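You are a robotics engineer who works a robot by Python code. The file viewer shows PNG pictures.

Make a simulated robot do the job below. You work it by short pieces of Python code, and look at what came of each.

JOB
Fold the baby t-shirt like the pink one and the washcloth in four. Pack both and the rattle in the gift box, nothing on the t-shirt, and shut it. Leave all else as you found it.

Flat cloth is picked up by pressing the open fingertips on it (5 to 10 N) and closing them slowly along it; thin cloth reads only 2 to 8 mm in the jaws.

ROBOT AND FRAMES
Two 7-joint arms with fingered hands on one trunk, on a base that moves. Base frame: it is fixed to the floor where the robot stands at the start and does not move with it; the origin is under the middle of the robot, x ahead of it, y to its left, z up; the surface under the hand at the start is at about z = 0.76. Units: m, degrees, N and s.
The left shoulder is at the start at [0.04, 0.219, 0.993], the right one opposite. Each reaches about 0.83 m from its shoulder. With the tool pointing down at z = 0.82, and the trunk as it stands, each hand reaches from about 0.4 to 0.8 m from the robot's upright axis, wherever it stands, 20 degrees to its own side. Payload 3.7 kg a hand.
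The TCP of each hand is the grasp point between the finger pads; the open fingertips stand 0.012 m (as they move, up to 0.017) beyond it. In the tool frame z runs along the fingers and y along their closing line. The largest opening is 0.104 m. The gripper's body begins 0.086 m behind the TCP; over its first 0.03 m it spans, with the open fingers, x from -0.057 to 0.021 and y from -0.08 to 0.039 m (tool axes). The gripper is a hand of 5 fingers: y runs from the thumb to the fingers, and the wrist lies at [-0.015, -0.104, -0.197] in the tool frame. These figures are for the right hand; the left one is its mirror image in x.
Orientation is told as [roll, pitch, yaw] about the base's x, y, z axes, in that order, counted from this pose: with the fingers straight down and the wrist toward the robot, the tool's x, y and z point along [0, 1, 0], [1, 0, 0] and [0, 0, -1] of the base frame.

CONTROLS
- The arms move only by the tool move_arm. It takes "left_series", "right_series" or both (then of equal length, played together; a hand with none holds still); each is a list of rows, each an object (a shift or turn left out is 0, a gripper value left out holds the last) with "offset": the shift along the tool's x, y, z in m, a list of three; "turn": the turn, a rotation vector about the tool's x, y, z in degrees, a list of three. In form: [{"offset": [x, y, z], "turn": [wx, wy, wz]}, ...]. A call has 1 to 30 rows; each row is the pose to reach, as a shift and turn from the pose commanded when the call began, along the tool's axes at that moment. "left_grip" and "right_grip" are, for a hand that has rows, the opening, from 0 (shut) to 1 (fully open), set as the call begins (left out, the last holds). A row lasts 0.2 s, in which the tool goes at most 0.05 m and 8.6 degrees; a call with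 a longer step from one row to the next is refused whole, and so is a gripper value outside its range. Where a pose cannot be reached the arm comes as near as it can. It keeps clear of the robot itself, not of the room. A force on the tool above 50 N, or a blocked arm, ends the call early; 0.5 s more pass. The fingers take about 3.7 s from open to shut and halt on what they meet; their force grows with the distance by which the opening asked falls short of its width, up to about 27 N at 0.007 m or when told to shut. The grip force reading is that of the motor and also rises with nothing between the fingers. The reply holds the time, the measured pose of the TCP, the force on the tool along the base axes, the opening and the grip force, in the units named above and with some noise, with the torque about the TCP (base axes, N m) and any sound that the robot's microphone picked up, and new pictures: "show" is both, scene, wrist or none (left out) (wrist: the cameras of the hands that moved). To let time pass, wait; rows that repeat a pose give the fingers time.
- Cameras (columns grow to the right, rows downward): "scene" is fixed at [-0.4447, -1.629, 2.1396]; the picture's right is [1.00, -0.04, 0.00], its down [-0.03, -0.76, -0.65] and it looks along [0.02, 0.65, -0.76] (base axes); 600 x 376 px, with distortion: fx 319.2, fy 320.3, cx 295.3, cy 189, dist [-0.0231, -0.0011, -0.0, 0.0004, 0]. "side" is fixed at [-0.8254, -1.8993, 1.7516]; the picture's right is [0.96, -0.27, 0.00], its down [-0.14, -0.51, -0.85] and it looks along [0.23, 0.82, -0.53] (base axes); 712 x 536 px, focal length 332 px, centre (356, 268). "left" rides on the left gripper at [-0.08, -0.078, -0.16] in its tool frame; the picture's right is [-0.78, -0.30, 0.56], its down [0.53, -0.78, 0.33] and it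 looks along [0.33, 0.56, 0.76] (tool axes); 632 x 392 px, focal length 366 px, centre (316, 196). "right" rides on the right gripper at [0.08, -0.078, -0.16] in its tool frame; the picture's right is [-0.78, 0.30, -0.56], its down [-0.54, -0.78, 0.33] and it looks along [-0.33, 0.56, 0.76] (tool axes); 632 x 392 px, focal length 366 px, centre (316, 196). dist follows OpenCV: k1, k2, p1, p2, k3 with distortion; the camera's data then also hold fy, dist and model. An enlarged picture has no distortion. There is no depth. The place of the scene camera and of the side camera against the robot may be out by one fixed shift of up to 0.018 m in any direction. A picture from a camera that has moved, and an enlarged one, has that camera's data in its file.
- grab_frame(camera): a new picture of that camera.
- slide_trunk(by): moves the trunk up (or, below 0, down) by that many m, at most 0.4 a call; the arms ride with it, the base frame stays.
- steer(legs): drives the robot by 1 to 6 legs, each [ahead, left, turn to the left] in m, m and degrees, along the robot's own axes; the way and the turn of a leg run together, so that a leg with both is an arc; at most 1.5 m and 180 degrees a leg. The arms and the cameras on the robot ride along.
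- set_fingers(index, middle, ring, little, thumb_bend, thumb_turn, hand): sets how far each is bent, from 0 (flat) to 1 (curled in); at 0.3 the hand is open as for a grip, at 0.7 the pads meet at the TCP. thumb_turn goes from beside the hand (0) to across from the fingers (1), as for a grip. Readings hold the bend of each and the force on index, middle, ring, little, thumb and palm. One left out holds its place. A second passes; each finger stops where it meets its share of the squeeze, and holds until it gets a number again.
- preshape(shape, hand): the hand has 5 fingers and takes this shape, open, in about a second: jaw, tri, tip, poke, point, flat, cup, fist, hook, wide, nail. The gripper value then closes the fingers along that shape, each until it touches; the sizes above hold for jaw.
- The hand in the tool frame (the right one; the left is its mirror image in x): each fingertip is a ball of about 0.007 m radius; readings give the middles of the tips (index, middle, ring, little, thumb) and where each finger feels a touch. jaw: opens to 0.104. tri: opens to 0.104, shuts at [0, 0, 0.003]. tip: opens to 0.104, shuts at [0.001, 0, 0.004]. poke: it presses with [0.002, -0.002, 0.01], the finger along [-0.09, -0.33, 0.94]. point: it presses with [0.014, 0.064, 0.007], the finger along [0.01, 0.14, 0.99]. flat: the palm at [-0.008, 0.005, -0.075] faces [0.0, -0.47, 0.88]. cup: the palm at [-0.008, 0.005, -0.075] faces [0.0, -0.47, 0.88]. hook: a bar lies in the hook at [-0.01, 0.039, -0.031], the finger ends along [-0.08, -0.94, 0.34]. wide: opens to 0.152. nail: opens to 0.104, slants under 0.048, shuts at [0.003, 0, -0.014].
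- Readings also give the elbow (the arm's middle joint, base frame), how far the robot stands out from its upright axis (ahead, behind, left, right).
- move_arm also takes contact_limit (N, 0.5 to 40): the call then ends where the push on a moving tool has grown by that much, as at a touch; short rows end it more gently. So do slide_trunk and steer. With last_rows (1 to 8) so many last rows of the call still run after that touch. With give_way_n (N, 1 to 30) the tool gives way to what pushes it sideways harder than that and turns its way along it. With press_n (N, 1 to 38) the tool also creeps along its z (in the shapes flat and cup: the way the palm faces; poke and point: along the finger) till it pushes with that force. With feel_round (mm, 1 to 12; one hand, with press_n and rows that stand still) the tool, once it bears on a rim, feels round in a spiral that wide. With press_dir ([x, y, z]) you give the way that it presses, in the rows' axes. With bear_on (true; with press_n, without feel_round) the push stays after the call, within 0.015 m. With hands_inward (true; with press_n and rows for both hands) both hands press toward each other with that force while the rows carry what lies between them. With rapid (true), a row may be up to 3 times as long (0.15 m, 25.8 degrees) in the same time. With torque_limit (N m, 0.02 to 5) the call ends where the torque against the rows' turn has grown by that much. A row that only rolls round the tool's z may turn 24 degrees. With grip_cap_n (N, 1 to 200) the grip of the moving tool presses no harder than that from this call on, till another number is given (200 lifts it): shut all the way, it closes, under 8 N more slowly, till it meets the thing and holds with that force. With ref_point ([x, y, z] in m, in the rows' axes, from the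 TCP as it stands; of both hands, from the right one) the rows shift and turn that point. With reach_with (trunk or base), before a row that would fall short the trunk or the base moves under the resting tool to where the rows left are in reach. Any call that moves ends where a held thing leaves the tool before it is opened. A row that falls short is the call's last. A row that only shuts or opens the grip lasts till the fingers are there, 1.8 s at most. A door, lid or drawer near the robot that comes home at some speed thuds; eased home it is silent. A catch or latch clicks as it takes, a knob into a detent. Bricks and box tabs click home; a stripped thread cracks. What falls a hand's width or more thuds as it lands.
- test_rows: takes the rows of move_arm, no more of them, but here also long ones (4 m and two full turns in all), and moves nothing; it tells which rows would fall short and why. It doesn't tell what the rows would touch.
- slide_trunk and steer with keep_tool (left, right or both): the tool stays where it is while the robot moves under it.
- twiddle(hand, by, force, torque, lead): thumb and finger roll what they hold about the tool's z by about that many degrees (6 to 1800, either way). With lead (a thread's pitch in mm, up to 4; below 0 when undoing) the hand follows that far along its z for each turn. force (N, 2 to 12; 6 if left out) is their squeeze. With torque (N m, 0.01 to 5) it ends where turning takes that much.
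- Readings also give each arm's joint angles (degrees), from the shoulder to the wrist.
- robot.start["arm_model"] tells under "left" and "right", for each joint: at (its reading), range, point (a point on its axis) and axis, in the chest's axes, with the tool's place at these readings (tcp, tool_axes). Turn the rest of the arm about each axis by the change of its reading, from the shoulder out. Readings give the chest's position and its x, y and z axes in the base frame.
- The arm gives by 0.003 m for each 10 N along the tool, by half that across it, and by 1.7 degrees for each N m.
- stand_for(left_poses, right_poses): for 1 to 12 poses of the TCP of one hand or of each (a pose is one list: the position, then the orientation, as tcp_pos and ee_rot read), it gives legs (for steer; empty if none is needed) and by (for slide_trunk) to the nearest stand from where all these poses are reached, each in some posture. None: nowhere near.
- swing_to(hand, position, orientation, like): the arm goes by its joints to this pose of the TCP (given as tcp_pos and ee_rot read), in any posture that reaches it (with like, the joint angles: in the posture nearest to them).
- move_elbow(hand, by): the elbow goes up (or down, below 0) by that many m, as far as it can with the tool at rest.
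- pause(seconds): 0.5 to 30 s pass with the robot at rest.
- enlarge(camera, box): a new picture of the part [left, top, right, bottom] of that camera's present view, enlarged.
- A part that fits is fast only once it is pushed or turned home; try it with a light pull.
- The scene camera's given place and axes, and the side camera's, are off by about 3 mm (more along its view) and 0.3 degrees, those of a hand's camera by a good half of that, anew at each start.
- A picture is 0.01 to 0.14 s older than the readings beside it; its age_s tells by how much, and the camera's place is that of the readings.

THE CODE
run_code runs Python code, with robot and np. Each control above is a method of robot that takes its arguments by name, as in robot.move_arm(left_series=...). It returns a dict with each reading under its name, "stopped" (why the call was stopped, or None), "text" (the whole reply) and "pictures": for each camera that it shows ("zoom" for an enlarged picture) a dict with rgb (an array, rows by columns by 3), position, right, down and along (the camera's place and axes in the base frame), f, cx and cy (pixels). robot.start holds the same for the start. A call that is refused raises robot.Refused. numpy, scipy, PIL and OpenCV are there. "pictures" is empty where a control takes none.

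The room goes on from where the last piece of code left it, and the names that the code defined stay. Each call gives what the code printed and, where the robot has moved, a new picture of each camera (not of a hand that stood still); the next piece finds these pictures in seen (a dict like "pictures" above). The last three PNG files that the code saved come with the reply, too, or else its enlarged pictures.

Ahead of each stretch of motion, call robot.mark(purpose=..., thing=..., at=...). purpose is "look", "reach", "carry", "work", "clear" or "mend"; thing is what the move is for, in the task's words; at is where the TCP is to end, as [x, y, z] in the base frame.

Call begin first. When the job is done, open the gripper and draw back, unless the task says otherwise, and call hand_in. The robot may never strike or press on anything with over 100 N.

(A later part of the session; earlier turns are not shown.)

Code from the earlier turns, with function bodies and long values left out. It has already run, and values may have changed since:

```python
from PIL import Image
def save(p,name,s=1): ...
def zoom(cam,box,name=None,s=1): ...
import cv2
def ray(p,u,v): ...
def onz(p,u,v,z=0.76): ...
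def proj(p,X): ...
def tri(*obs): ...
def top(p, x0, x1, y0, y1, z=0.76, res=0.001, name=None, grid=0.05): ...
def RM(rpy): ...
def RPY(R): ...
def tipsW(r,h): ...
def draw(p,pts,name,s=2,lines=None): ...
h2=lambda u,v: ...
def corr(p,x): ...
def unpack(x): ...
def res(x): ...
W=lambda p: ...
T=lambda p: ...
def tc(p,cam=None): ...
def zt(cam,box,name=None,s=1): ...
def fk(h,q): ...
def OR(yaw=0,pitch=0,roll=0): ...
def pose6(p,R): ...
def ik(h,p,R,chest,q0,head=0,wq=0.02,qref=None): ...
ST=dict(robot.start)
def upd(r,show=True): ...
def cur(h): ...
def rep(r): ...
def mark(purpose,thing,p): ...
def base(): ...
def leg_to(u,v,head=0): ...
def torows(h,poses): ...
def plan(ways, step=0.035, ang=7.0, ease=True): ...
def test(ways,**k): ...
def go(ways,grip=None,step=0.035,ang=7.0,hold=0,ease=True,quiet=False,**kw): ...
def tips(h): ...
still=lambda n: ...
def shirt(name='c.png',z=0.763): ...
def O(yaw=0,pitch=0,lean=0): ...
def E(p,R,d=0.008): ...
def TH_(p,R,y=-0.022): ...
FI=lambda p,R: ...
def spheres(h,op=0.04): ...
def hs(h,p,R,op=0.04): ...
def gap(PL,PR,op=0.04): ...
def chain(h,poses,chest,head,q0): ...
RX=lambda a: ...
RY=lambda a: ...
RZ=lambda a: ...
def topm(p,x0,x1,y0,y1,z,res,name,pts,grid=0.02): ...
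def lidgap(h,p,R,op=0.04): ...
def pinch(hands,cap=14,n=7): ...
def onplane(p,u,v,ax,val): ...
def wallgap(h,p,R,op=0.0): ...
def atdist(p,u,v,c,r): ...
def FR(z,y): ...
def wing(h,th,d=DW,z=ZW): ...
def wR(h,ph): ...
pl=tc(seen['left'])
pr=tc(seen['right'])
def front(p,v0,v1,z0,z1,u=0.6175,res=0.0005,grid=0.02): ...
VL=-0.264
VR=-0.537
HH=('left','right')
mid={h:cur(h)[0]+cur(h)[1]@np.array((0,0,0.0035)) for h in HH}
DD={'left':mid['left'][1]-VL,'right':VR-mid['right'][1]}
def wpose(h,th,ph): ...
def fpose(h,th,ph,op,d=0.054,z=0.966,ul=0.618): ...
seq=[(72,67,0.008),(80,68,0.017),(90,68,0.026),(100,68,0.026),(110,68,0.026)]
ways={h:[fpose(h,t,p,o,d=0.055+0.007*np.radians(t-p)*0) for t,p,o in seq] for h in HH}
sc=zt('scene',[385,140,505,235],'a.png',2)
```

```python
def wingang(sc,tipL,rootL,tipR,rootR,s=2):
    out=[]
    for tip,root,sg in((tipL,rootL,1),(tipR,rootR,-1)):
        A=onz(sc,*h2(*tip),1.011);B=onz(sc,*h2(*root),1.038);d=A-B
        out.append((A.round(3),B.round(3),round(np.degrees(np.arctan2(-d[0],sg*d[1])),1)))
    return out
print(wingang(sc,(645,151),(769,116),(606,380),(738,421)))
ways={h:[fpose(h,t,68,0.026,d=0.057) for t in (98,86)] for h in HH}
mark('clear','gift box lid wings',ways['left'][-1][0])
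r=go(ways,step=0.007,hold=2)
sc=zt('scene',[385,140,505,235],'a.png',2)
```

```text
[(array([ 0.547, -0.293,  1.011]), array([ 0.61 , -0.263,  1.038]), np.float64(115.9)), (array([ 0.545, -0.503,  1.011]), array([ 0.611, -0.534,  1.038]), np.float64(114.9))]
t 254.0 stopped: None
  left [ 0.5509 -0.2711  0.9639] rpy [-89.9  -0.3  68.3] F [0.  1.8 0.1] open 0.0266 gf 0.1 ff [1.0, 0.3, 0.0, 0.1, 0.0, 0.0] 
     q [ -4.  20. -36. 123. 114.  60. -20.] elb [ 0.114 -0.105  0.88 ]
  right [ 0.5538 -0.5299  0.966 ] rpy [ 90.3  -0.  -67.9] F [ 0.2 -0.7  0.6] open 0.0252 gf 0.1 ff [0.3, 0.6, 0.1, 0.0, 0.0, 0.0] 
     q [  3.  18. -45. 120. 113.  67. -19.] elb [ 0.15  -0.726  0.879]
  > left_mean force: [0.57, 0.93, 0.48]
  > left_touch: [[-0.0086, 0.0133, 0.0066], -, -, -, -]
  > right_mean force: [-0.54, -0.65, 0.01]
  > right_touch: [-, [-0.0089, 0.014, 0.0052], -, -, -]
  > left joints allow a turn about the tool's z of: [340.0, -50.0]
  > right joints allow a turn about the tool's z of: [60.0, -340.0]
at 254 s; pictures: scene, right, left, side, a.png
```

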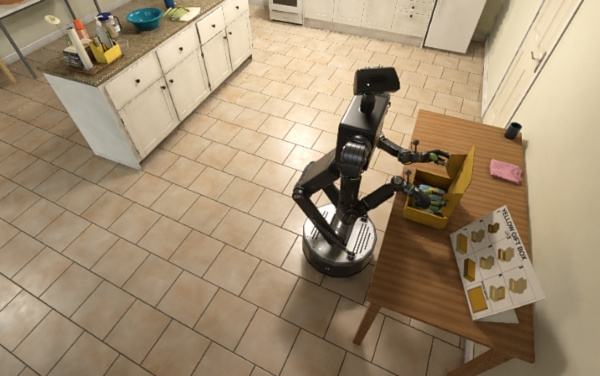

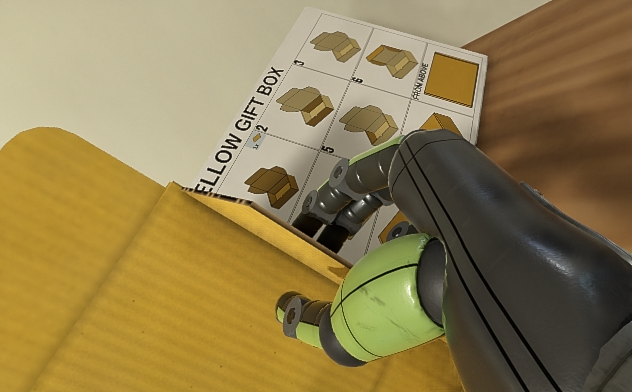

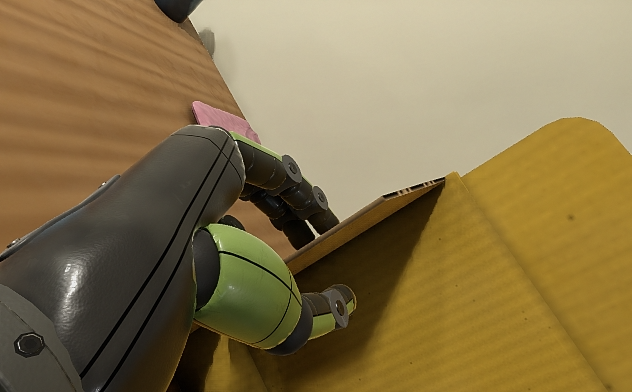

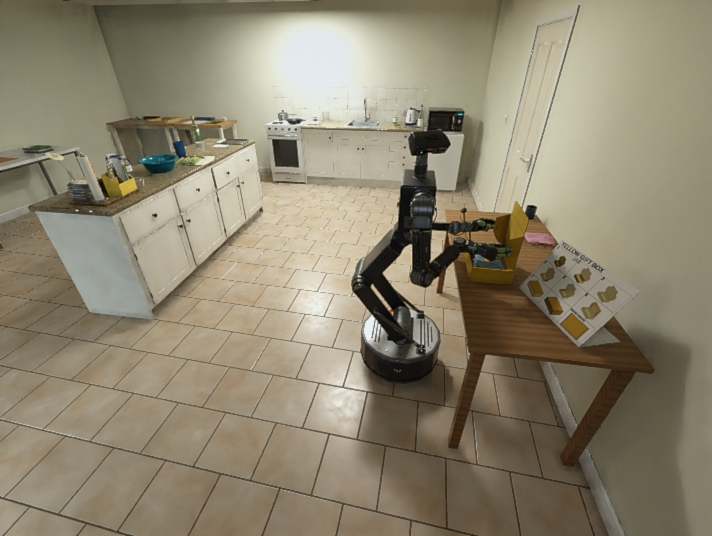

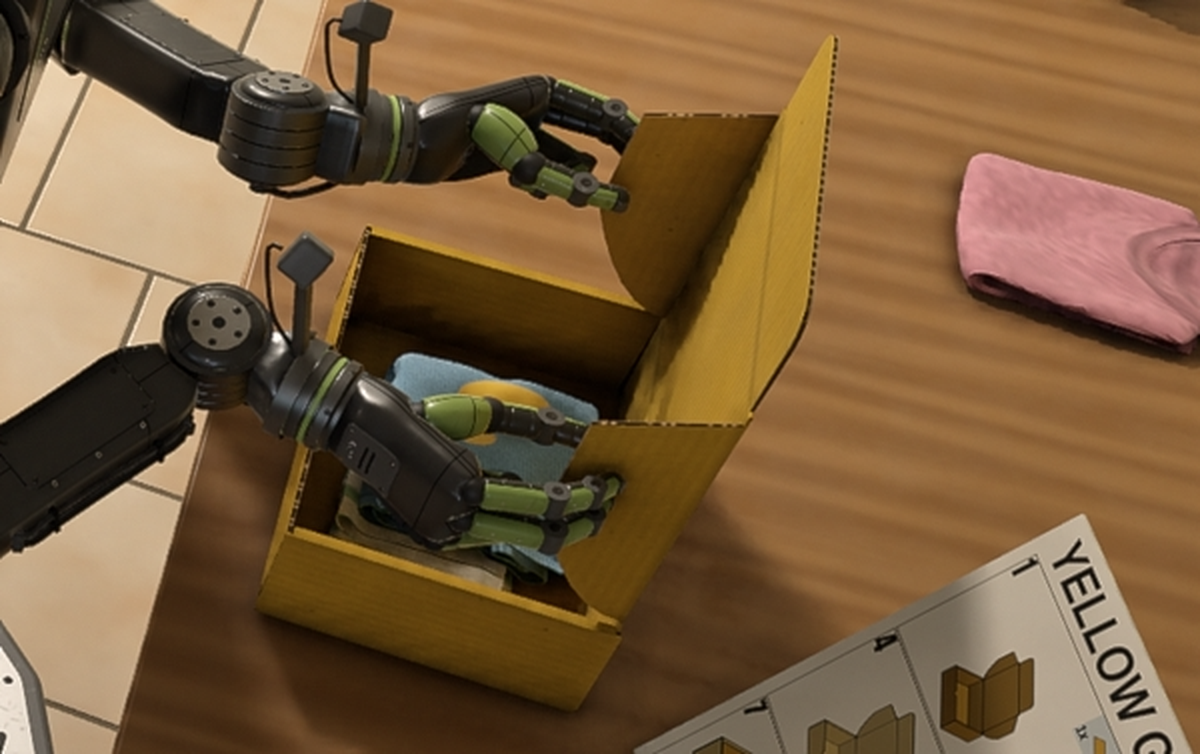

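```python
print(wingang(sc,(644,115),(777,116),(590,425),(747,426)))
ways={h:[fpose(h,t,p,0.026,d=d) for t,p,d in ((98,67,0.055),(110,66,0.0535),(120,65,0.052))] for h in HH}
print(gap(ways['left'][-1],ways['right'][-1],0.026))
mark('work','gift box lid wings',ways['left'][-1][0])
if test(ways,step=0.007):
    r=go(ways,step=0.007,hold=2)
    sc=zt('scene',[385,140,505,235],'b.png',2)
    ways={h:[fpose(h,t,p,0.026,d=d) for t,p,d in ((105,65,0.054),(90,65,0.058),(76,65,0.064))] for h in HH}
    mark('clear','gift box lid wings',ways['left'][-1][0])
    r=go(ways,step=0.009,hold=0)
    sc2=zt('scene',[385,140,505,235],'a.png',2)
```

```text
[(array([ 0.543, -0.259,  1.011]), array([ 0.614, -0.261,  1.038]), np.float64(88.3)), (array([ 0.54 , -0.542,  1.011]), array([ 0.616, -0.536,  1.038]), np.float64(84.8))]
(np.float64(0.064), 20, 20)
6 rows: ['every row is in reach']
t 256.1 stopped: None
  left [ 0.5575 -0.3006  0.9676] rpy [-90.2   0.   65.1] F [-1.1  2.5  1.1] open 0.0248 gf 0.1 ff [0.1, 1.9, 0.0, 0.1, 0.0, 0.1] 
     q [ -2.  18. -38. 122. 116.  58. -22.] elb [ 0.129 -0.117  0.878]
  right [ 0.5562 -0.5032  0.9659] rpy [ 89.8  -0.3 -65. ] F [-0.8 -2.8  0.3] open 0.024 gf 0.0 ff [0.0, 2.3, 0.0, 0.0, 0.0, 0.0] 
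     q [  4.  16. -47. 118. 113.  66. -21.] elb [ 0.157 -0.713  0.877]
  > left_mean force: [0.88, 2.37, 0.07]
  > left_touch: [-, [0.0116, 0.0182, 0.0127], -, -, -]
  > right_mean force: [-1.31, -2.09, 0.12]
  > right_touch: [-, [-0.0101, 0.0184, 0.0111], -, -, -]
  > left joints allow a turn about the tool's z of: [350.0, -50.0]
  > right joints allow a turn about the tool's z of: [60.0, -350.0]
t 257.7 stopped: None
  left [ 0.5471 -0.2577  0.967 ] rpy [-90.2   0.1  64.8] F [-0.6  0.1  0. ] open 0.0248 gf 0.0 ff [0.2, 0.2, 0.1, 0.0, 0.0, 0.0] 
     q [ -6.  25. -34. 125. 118.  56. -18.] elb [ 0.106 -0.077  0.889]
  right [ 0.5475 -0.5405  0.9648] rpy [ 90.2   0.2 -64.9] F [-0.5 -1.2  0.2] open 0.0234 gf 0.0 ff [0.1, 0.3, 0.0, 0.0, 0.1, 0.1] 
     q [  1.  22. -44. 123. 116.  64. -18.] elb [ 0.141 -0.749  0.886]
  > left joints allow a turn about the tool's z of: [210.0, -40.0]
  > right joints allow a turn about the tool's z of: [50.0, -340.0]
at 258 s; pictures: scene, right, left, side, b.png, a.png
```

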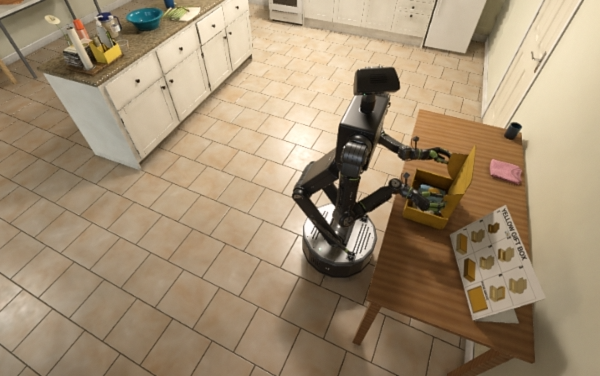

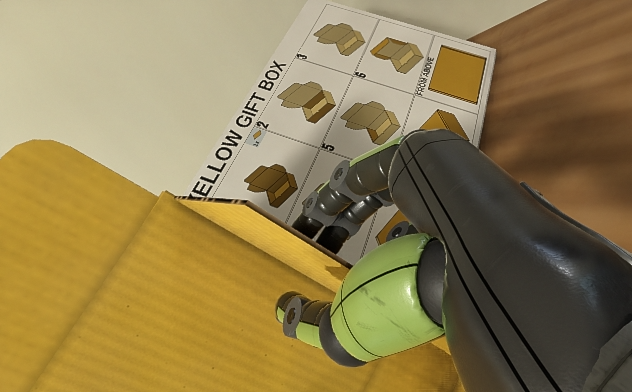

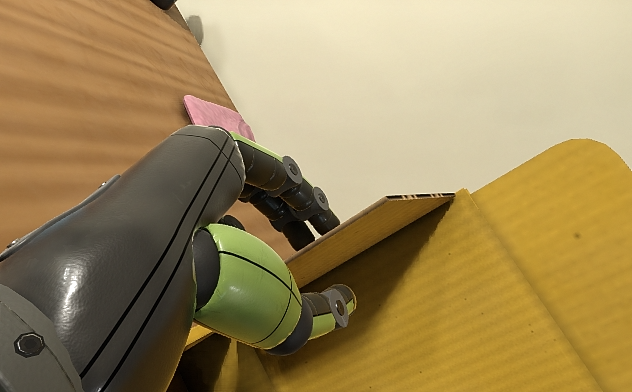

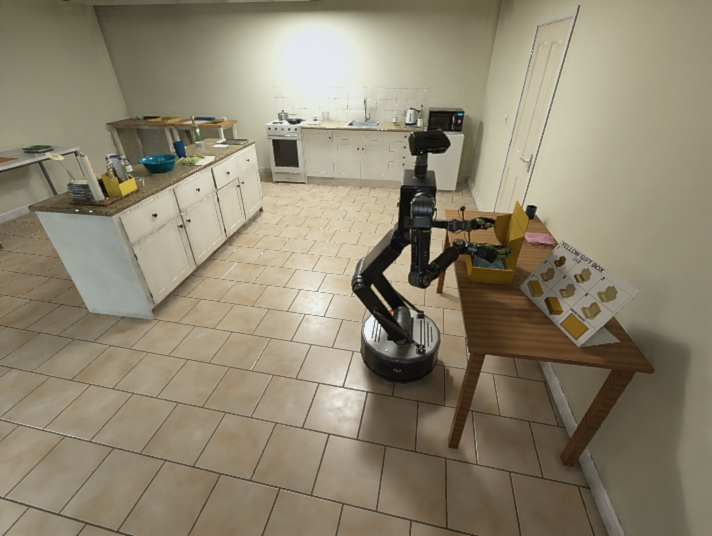

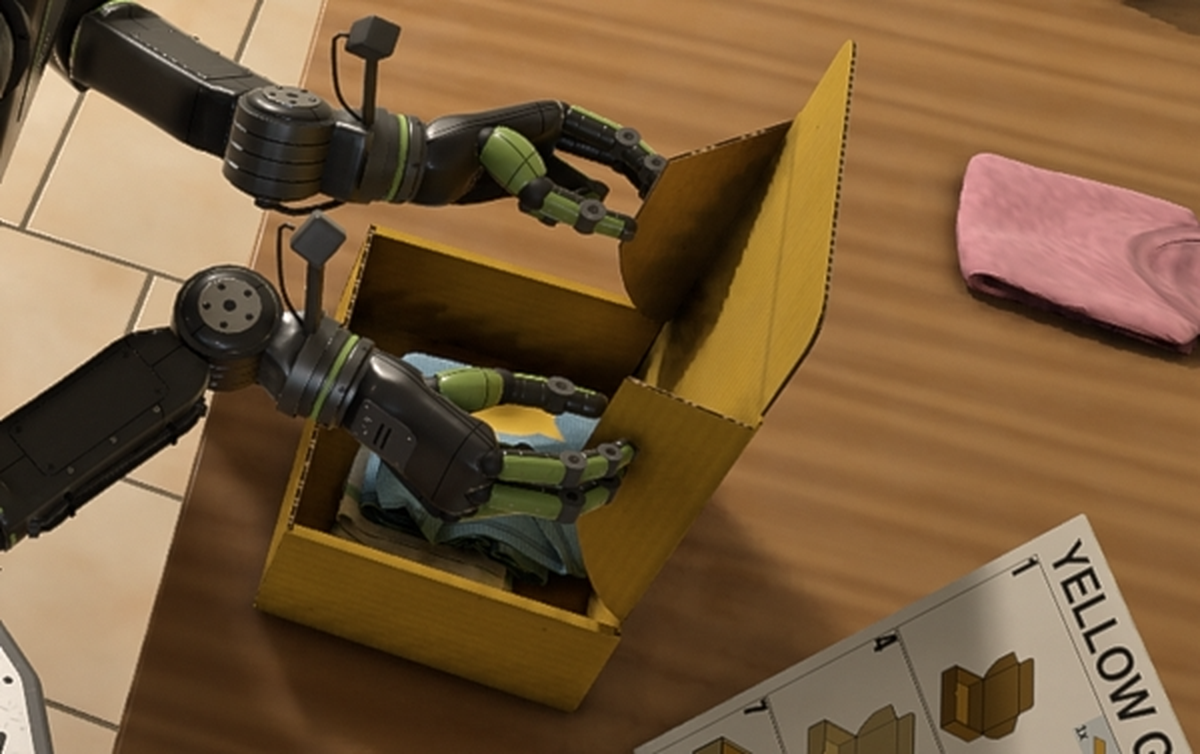

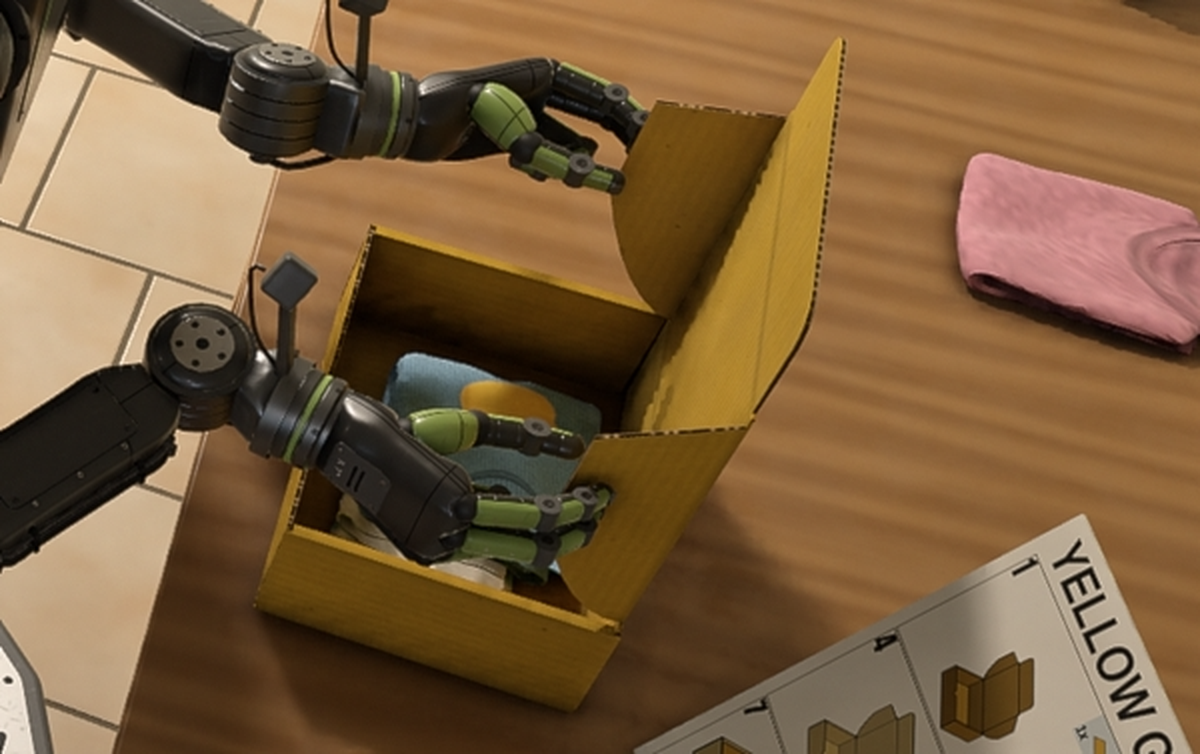

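```python
print(wingang(sc,(668,160),(790,122),(627,378),(758,429)))
print(wingang(sc2,(657,102),(783,117),(596,436),(750,427)))
pl=tc(seen['left']); pr=tc(seen['right'])
print('L tip',tri((pl,385,197),(sc2,*h2(657,102))),'root',tri((pl,453,196),(sc2,*h2(783,117))))
print('R tip',tri((pr,247,202),(sc2,*h2(596,436))),'root',tri((pr,176,197),(sc2,*h2(750,427))))
for nm,uv in (('FL',(371,227)),('FR',(287,535)),('BR',(620,633))): print(nm,onz(sc2,*h2(*uv),0.847))
for nm,uv in (('FL0',(369,232)),('FR0',(296,541)),('BR0',(629,640))): print(nm,onz(sc2,*h2(*uv),0.847))
print(tips('left'),tips('right'))
a=zt('scene',[440,170,470,200],'a.png',2)
```

```text
[(array([ 0.561, -0.296,  1.011]), array([ 0.622, -0.264,  1.038]), np.float64(118.2)), (array([ 0.556, -0.497,  1.011]), array([ 0.622, -0.536,  1.038]), np.float64(120.7))]
[(array([ 0.55 , -0.243,  1.011]), array([ 0.618, -0.261,  1.038]), np.float64(75.5)), (array([ 0.544, -0.55 ,  1.011]), array([ 0.617, -0.536,  1.038]), np.float64(79.2))]
L tip (array([ 0.5496, -0.2447,  1.0117]), [0.0006, 0.0006]) root (array([ 0.6178, -0.2613,  1.0369]), [0.0014, 0.0014])
R tip (array([ 0.5439, -0.5506,  1.0112]), [0.0005, 0.0005]) root (array([ 0.6175, -0.5351,  1.0368]), [0.0004, 0.0004])
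FL [ 0.4145 -0.2504  0.847 ]
FR [ 0.4095 -0.55    0.847 ]
BR [ 0.6142 -0.5467  0.847 ]
FL0 [ 0.414  -0.2559  0.847 ]
FR0 [ 0.4157 -0.5526  0.847 ]
BR0 [ 0.6198 -0.55    0.847 ]
[[ 0.5594 -0.2411  0.976 ]
 [ 0.5597 -0.2413  0.958 ]
 [ 0.494  -0.2412  0.9423]
 [ 0.4873 -0.2396  0.9299]
 [ 0.5413 -0.2779  0.9663]] [[ 0.5605 -0.556   0.973 ]
 [ 0.5597 -0.5562  0.9556]
 [ 0.493  -0.5568  0.9405]
 [ 0.4872 -0.5591  0.9286]
 [ 0.541  -0.52    0.9647]]
at 258 s; pictures: a.png
```

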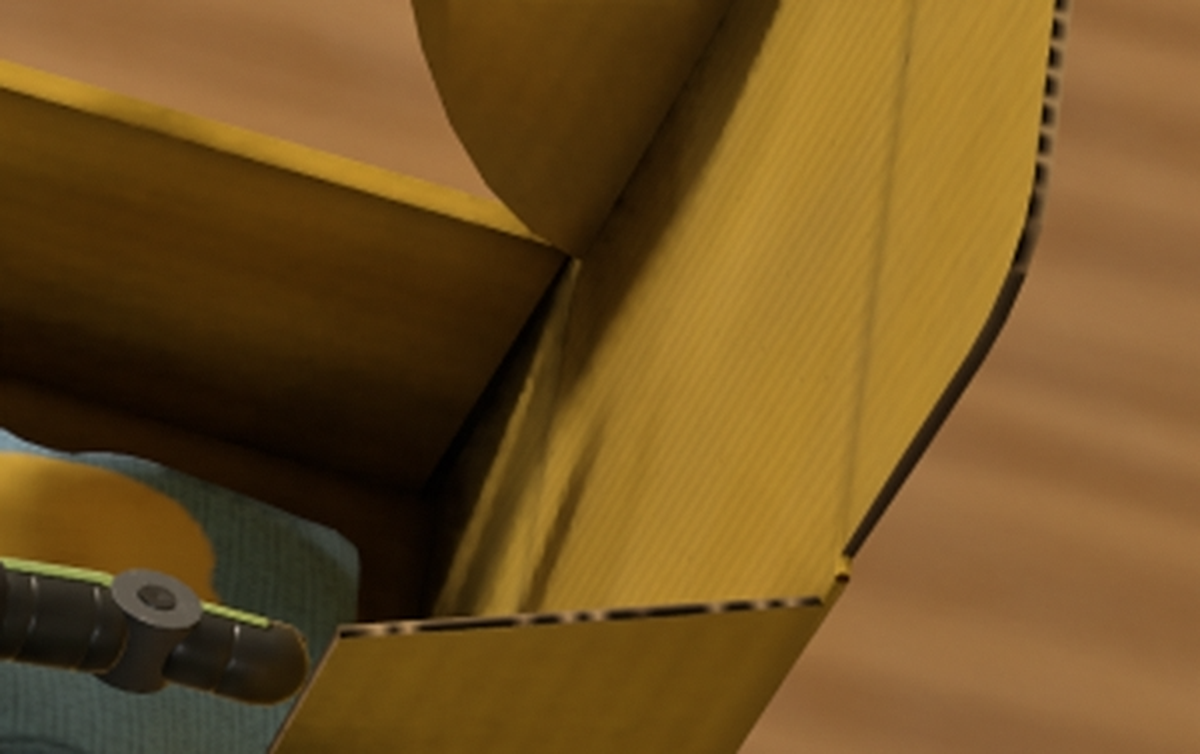

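```python
VL=-0.2618; VR=-0.5345; ULH={'left':0.6175,'right':0.616}
OPC=0.052
def tpose(h,c,ph,op=OPC):
    R=wR(h,ph); return np.array(c)-R@np.array((0,-(op/2+0.007),0.003)),R
def tc_(h,th,d,z=0.966):
    s=-1 if h=='right' else 1; v0=VR if h=='right' else VL; t=np.radians(th)
    return np.array((ULH[h],v0,z))+d*np.array((-np.sin(t),s*np.cos(t),0))+0.009*np.array((np.cos(t),s*np.sin(t),0))
def rel(h,u,dv,z=0.966):
    return (u,(VR-dv) if h=='right' else (VL+dv),z)
ways={h:[tpose(h,rel(h,0.523,-0.008),57,0.037),tpose(h,rel(h,0.524,0.036),32),tpose(h,rel(h,0.556,0.048),12),tpose(h,tc_(h,68,0.056),8)] for h in HH}
def wingclear(h,p,R,op,th=73):
    A,ra=hs(h,p,R,op); s=-1 if h=='right' else 1; v0=VR if h=='right' else VL; t=np.radians(th)
    e=np.array((-np.sin(t),s*np.cos(t))); q=A[:,:2]-np.array((0.617,v0)); k=np.clip(q@e,0,0.075)
    dd=np.linalg.norm(q-k[:,None]*e,axis=1)-ra; return dd.min().round(3),int(dd.argmin())
PP=plan(ways,0.02,7)
print([wingclear('right',p,R,min(OPC,0.025+0.0056*(i+1))) for i,(p,R) in enumerate(PP['right'])])
w2={h:[tpose(h,tc_(h,t,0.056-0.0085*np.radians(t-75)),8) for t in (85,100,112,123,132)] for h in HH}
allw={h:ways[h]+w2[h] for h in HH}
stp=[0.015,0.02,0.02,0.012]+[0.007]*5
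mark('work','gift box lid wings',w2['left'][-1][0])
if test(allw,step=stp):
    r=go(allw,grip=0.5,step=stp,hold=2)
    sc=zt('scene',[385,140,505,235],'a.png',2); sd=zt('side',[470,195,545,290],'b.png')
```

```text
[(np.float64(-0.0), 1), (np.float64(0.009), 0), (np.float64(0.018), 12), (np.float64(0.015), 12), (np.float64(0.017), 12), (np.float64(0.014), 12), (np.float64(0.013), 12), (np.float64(0.018), 12), (np.float64(0.012), 12), (np.float64(0.005), 12)]
19 rows: ['every row is in reach']
t 262.0 stopped: None
  left [ 0.6099 -0.2787  0.9633] rpy [-89.9   0.4   7.8] F [-1.2  1.6  0.4] open 0.0511 gf 0.0 ff [0.0, 0.0, 0.0, 0.1, 2.0, 0.0] 
     q [ 12.  36. -17.  96. 114. -29.  15.] elb [ 0.195 -0.025  0.931]
  right [ 0.6076 -0.5182  0.9661] rpy [90.   0.1 -7.8] F [-0.4 -1.4 -0.4] open 0.0521 gf 0.0 ff [0.1, 0.0, 0.0, 0.0, 2.1, 0.0] 
     q [ 15.  36. -26.  99. 110. -20.  20.] elb [ 0.209 -0.82   0.936]
  > left_mean force: [0.99, 2.11, 0.29]
  > left_touch: [-, -, -, -, [0.0, -0.0296, 0.0089]]
  > right_mean force: [-1.12, -1.52, 0.22]
  > right_touch: [-, -, -, -, [0.0001, -0.031, 0.0093]]
  > left joints allow a turn about the tool's z of: [100.0, -170.0]
  > right joints allow a turn about the tool's z of: [0.0, -120.0]
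at 262 s; pictures: scene, right, left, side, a.png, b.png
```

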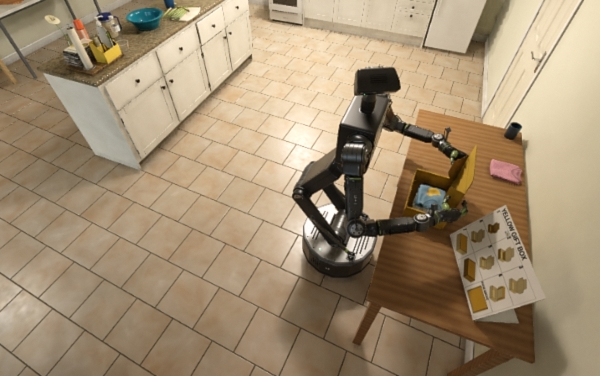

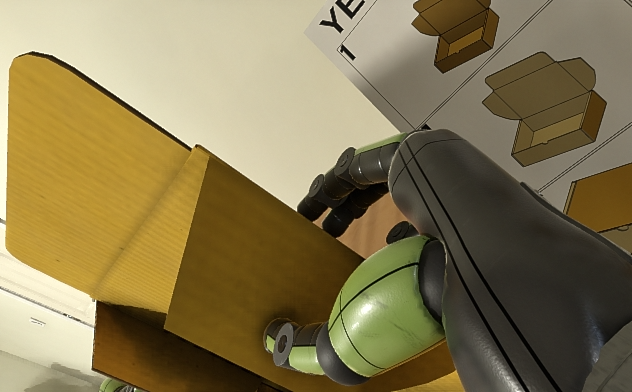

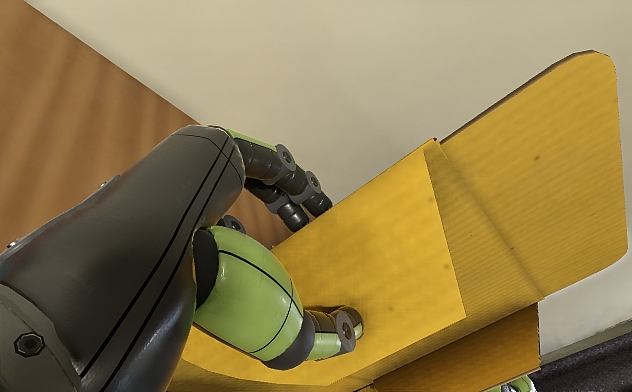

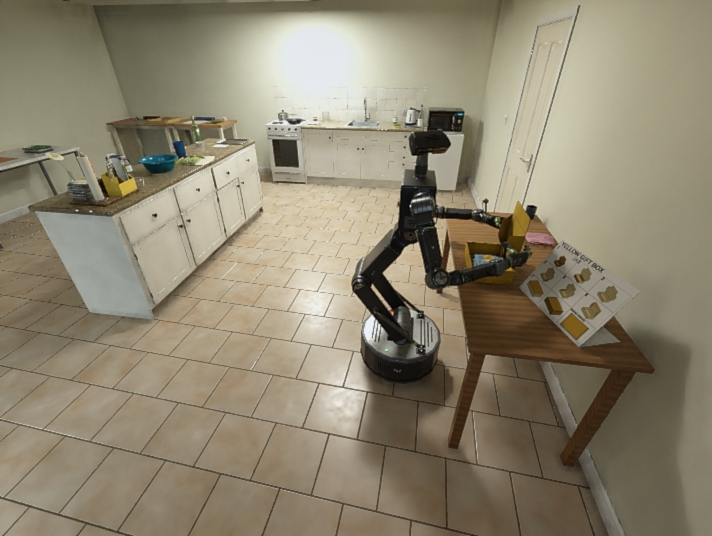

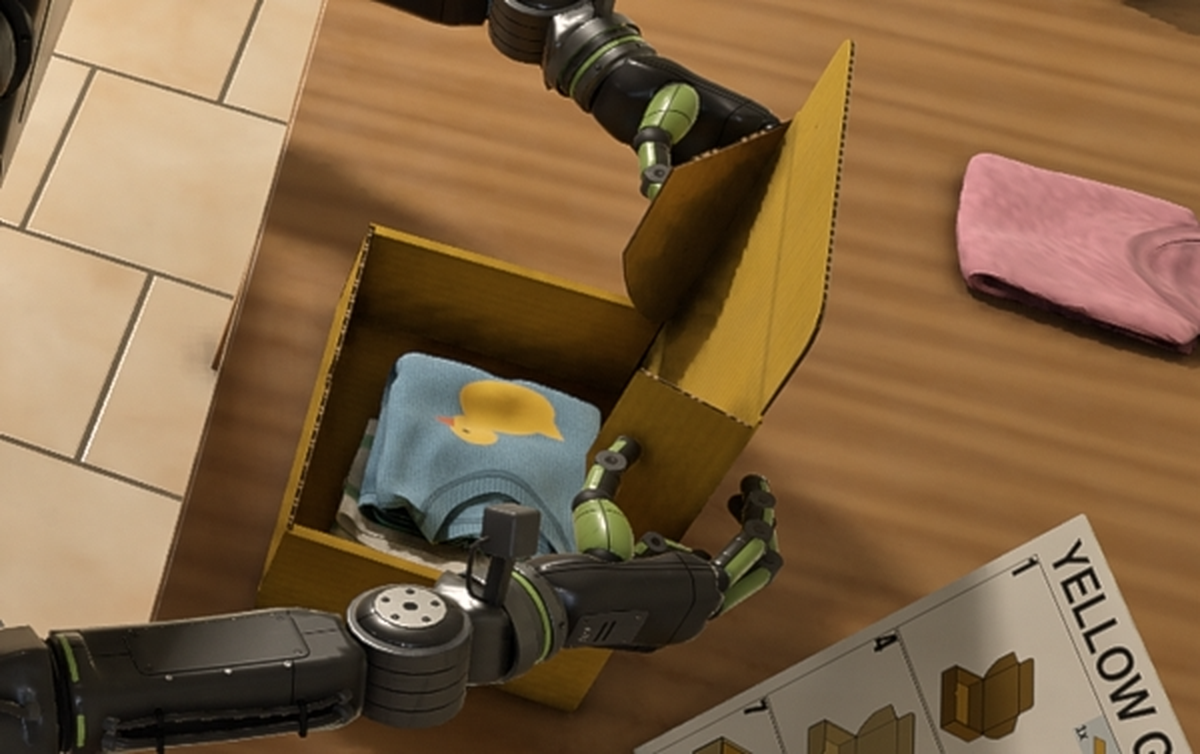

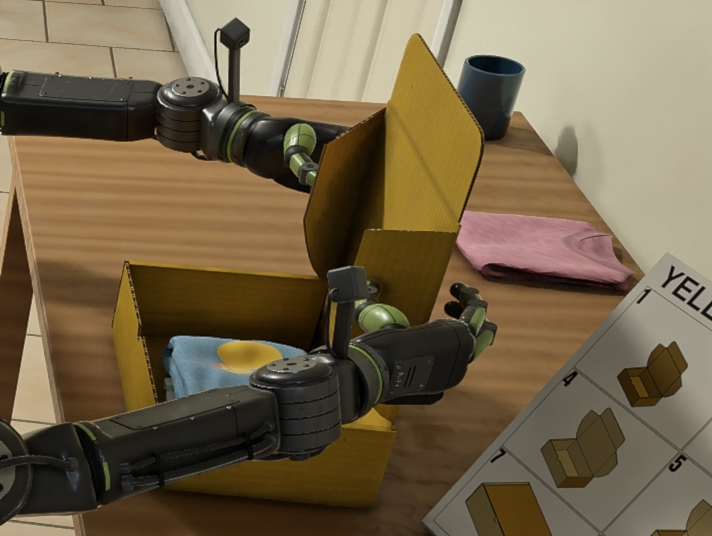

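```python
print(wingang(sc,(673,169),(790,122),(641,367),(757,429)))
pl=tc(seen['left']); pr=tc(seen['right'])
for t_,r_,sg in((tri((pl,466,317),(sc,*h2(673,169))),tri((pl,423,150),(sc,*h2(790,122))),1),(tri((pr,164,328),(sc,*h2(641,367))),tri((pr,210,158),(sc,*h2(757,429))),-1)):
    d=t_[0]-r_[0]; print(t_,r_,np.degrees(np.arctan2(-d[0],sg*d[1])))
print(tips('left'),tips('right'))
```

```text
[(array([ 0.565, -0.303,  1.011]), array([ 0.622, -0.264,  1.038]), np.float64(124.9)), (array([ 0.563, -0.485,  1.011]), array([ 0.621, -0.536,  1.038]), np.float64(131.3))]
(array([ 0.5652, -0.3061,  1.0137]), [0.0008, 0.0008]) (array([ 0.6233, -0.2617,  1.0378]), [0.0013, 0.0013]) 127.43183005580248
(array([ 0.561 , -0.4847,  1.0117]), [0.0017, 0.0017]) (array([ 0.6206, -0.5327,  1.0365]), [0.0015, 0.0015]) 128.8561560097794
[[ 0.6431 -0.2783  0.9727]
 [ 0.6436 -0.2786  0.9551]
 [ 0.5948 -0.2251  0.939 ]
 [ 0.5924 -0.2186  0.9266]
 [ 0.5776 -0.2862  0.9629]] [[ 0.6404 -0.5179  0.9757]
 [ 0.6419 -0.5183  0.9568]
 [ 0.5917 -0.5729  0.942 ]
 [ 0.5904 -0.579   0.9301]
 [ 0.5743 -0.5102  0.9666]]
at 262 s; pictures: none, as the robot has not moved
```

```python
ways={h:[(cur(h)[0]+np.array((0.001,0.0035*(1 if h=='right' else -1),0)),wR(h,8))] for h in HH}
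r=go(ways,step=0.003,hold=1)
sc=zt('scene',[385,140,505,235],'b.png',2)
ways={h:[tpose(h,tc_(h,t,d),8) for t,d in ((110,0.052),(88,0.055))]+[tpose(h,rel(h,0.565,0.045),6)] for h in HH}
mark('clear','gift box lid wings',ways['left'][-1][0])
r=go(ways,step=0.012)
sc2=zt('scene',[385,140,505,235],'a.png',2)
```

```text
t 263.1 stopped: None
  left [ 0.6104 -0.2819  0.9639] rpy [-90.1  -0.4   8. ] F [0.8 1.4 0.8] open 0.0515 gf 0.1 ff [0.0, 0.1, 0.1, 0.0, 1.7, 0.1] 
     q [ 12.  35. -17.  96. 114. -28.  14.] elb [ 0.195 -0.029  0.928]
  right [ 0.6081 -0.515   0.9659] rpy [90.   0.1 -7.9] F [-1.3 -1.6  0.2] open 0.0517 gf 0.0 ff [0.1, 0.1, 0.0, 0.0, 2.0, 0.0] 
     q [ 16.  36. -27.  99. 110. -19.  20.] elb [ 0.21  -0.819  0.934]
  > left_touch: [-, -, -, -, [0.0004, -0.031, 0.0092]]
  > right_touch: [-, -, -, -, [-0.0005, -0.0299, 0.0081]]
  > left joints allow a turn about the tool's z of: [100.0, -170.0]
  > right joints allow a turn about the tool's z of: [0.0, -120.0]
t 265.2 stopped: None
  left [ 0.5979 -0.2115  0.9659] rpy [-89.7   0.2   6.3] F [-0.1 -0.   0.2] open 0.0517 gf 0.1 ff [0.0, 0.0, 0.0, 0.0, 0.1, 0.0] 
     q [  9.  39.  -8.  92. 124. -40.   8.] elb [ 0.175 -0.003  0.943]
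  right [ 0.5972 -0.5833  0.967 ] rpy [90.   0.1 -6.4] F [ 0.1 -0.3  0.3] open 0.0519 gf 0.0 ff [0.0, 0.0, 0.1, 0.0, 0.1, 0.1] 
     q [ 10.  38. -14.  96. 120. -32.  12.] elb [ 0.183 -0.833  0.938]
  > left joints allow a turn about the tool's z of: [90.0, -150.0]
  > right joints allow a turn about the tool's z of: [160.0, -100.0]
at 265 s; pictures: scene, right, left, side, b.png, a.png
```

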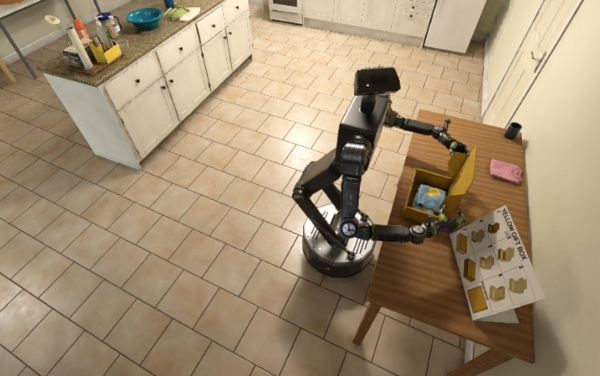

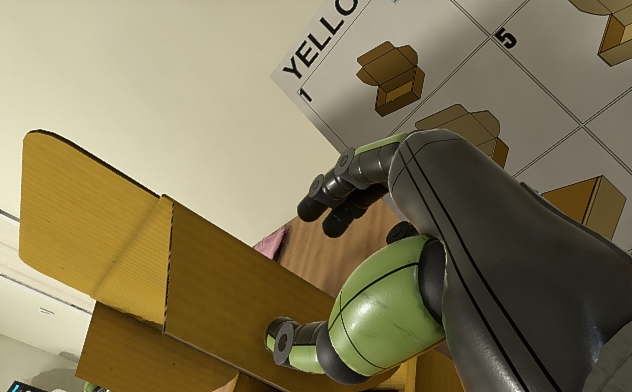

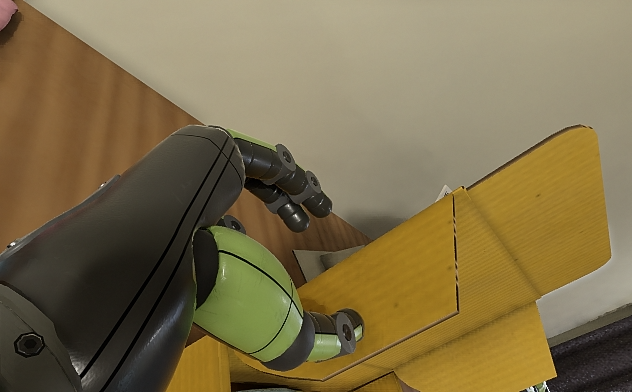

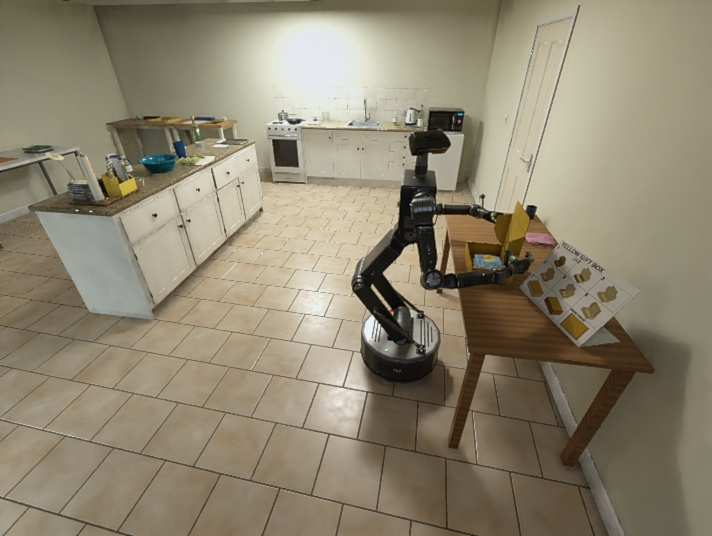

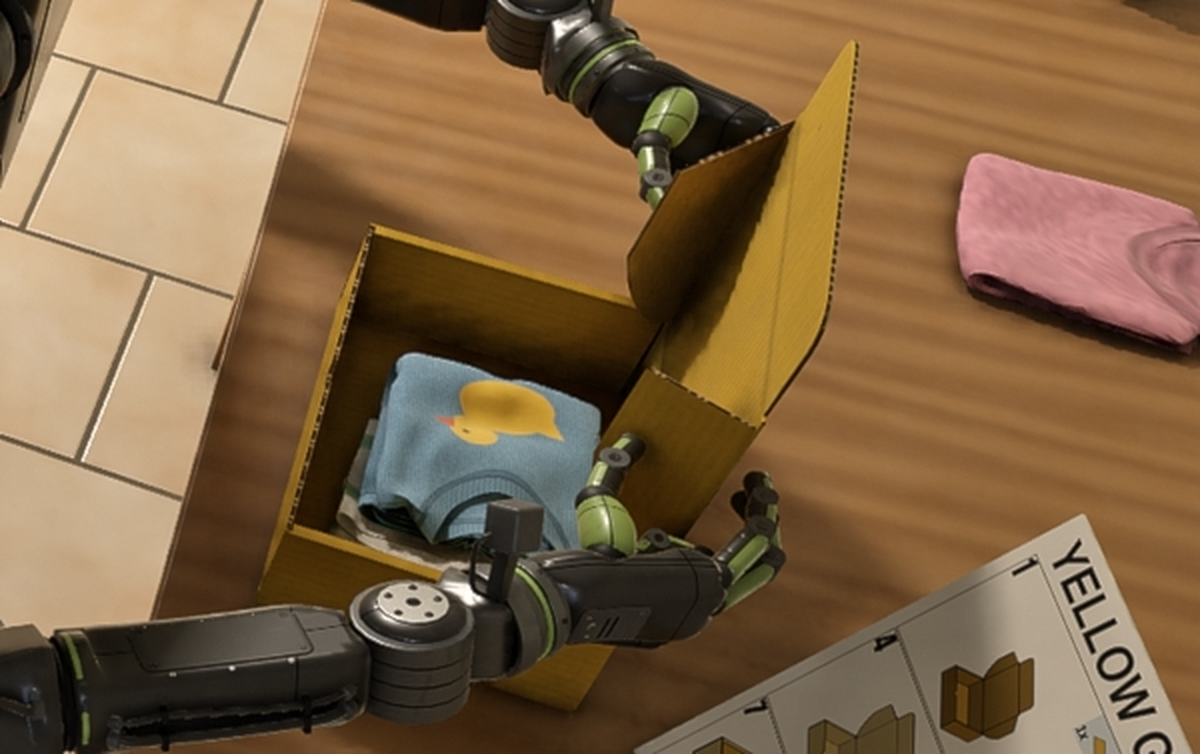

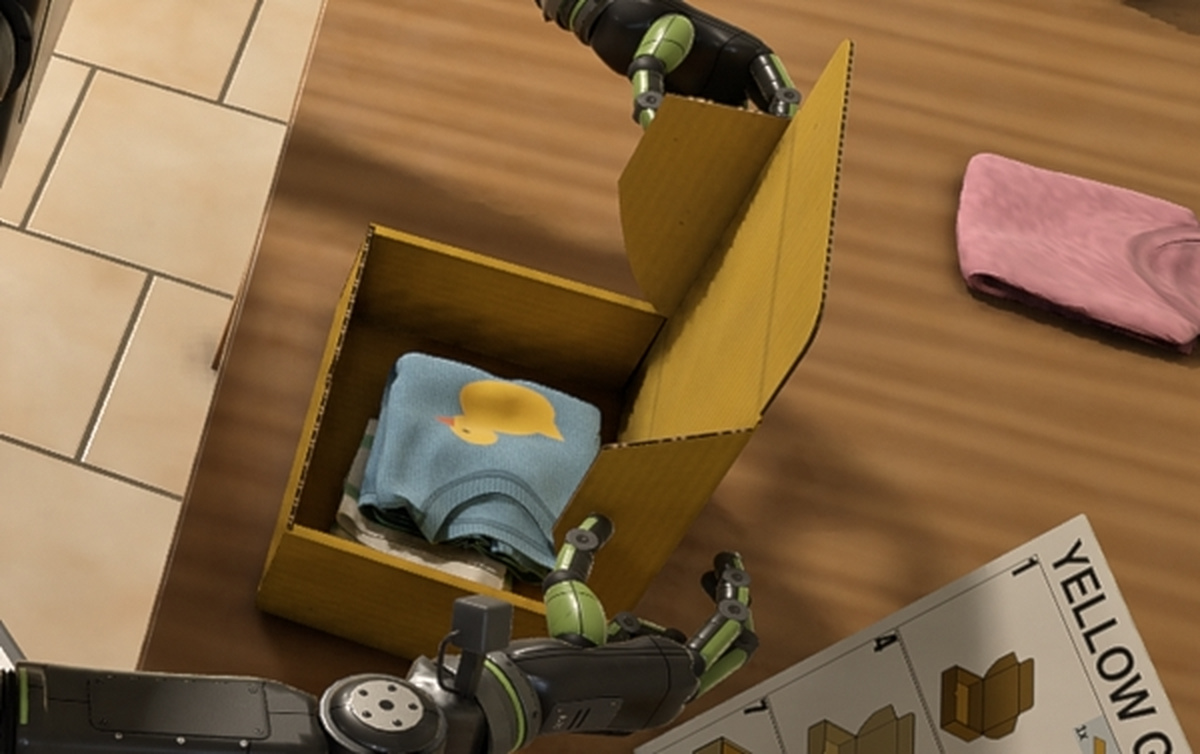

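```python
print(wingang(sc,(679,172),(793,124),(649,367),(760,430)))
print(wingang(sc2,(668,95),(789,120),(603,447),(754,429)))
pl=tc(seen['left']); pr=tc(seen['right'])
for t_,r_,sg in((tri((pl,458,313),(sc2,*h2(668,95))),tri((pl,454,194),(sc2,*h2(789,120))),1),(tri((pr,164,332),(sc2,*h2(603,447))),tri((pr,172,202),(sc2,*h2(754,429))),-1)):
    d=t_[0]-r_[0]; print(t_,r_,np.degrees(np.arctan2(-d[0],sg*d[1])))
print(tips('left'),tips('right'))
```

```text
[(array([ 0.569, -0.305,  1.011]), array([ 0.624, -0.265,  1.038]), np.float64(125.9)), (array([ 0.567, -0.483,  1.011]), array([ 0.623, -0.536,  1.038]), np.float64(133.8))]
[(array([ 0.556, -0.233,  1.011]), array([ 0.622, -0.262,  1.038]), np.float64(66.3)), (array([ 0.549, -0.557,  1.011]), array([ 0.619, -0.536,  1.038]), np.float64(74.0))]
(array([ 0.5549, -0.2369,  1.0137]), [0.0003, 0.0003]) (array([ 0.6225, -0.2605,  1.0379]), [0.0011, 0.0011]) 70.70222206978538
(array([ 0.5476, -0.5577,  1.0123]), [0.0008, 0.0008]) (array([ 0.6186, -0.5359,  1.0382]), [0.0009, 0.0009]) 72.95419204742302
[[ 0.631  -0.212   0.9754]
 [ 0.6316 -0.2122  0.9578]
 [ 0.5842 -0.1574  0.9417]
 [ 0.582  -0.1508  0.9294]
 [ 0.565  -0.2183  0.9653]] [[ 0.6299 -0.5822  0.9766]
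 [ 0.6314 -0.5826  0.9577]
 [ 0.5826 -0.6384  0.9429]
 [ 0.5815 -0.6445  0.931 ]
 [ 0.5636 -0.5761  0.9675]]
at 265 s; pictures: none, as the robot has not moved
```

```python
def onpl(p,uv,P0,n):
    o=np.array(p['position']); q=onz(p,uv[0],uv[1],0.5); d=q-o
    return o+d*((np.array(P0)-o)@n)/(d@n)
def rect(p,P0,e1,e2,a0,a1,b0,b1,res=0.0003,grid=0.01):
    A,B=np.meshgrid(np.arange(a0,a1,res),np.arange(b1,b0,-res))
    P=np.array(P0)+A[...,None]*np.array(e1)+B[...,None]*np.array(e2);uv=proj(p,P).astype(np.float32)
    im=cv2.remap(np.ascontiguousarray(p['rgb']),uv[...,0],uv[...,1],cv2.INTER_CUBIC);ov=im.copy()
    for g in np.arange(np.ceil(a0/grid)*grid,a1,grid): c=int(round((g-a0)/res));cv2.line(ov,(c,0),(c,im.shape[0]),(255,255,255),1)
    for g in np.arange(np.ceil(b0/grid)*grid,b1,grid): r=int(round((b1-g)/res));cv2.line(ov,(0,r),(im.shape[1],r),(255,255,255),1)
    im=cv2.addWeighted(im,0.82,ov,0.18,0)
    for g in np.arange(np.ceil(a0/grid)*grid,a1,grid): c=int(round((g-a0)/res));cv2.putText(im,'%d'%round(g*1000),(c+2,12),0,0.35,(0,255,255),1)
    for g in np.arange(np.ceil(b0/grid)*grid,b1,grid): r=int(round((b1-g)/res));cv2.putText(im,'%d'%round(g*1000),(2,r-2),0,0.35,(0,255,255),1)
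    return im
s1=zt('scene',[425,145,475,190],'b.png',2); s2=zt('side',[490,210,530,250],'c.png')
t=np.radians(70.7); e=np.array((-np.sin(t),np.cos(t),0))
Image.fromarray(np.hstack([rect(p,(0.618,-0.2625,0.847),e,(0,0,1),-0.02,0.10,-0.02,0.21) for p in (s1,s2,pl)])).save('a.png')
```

```text
at 265 s; pictures: b.png, c.png, a.png
```

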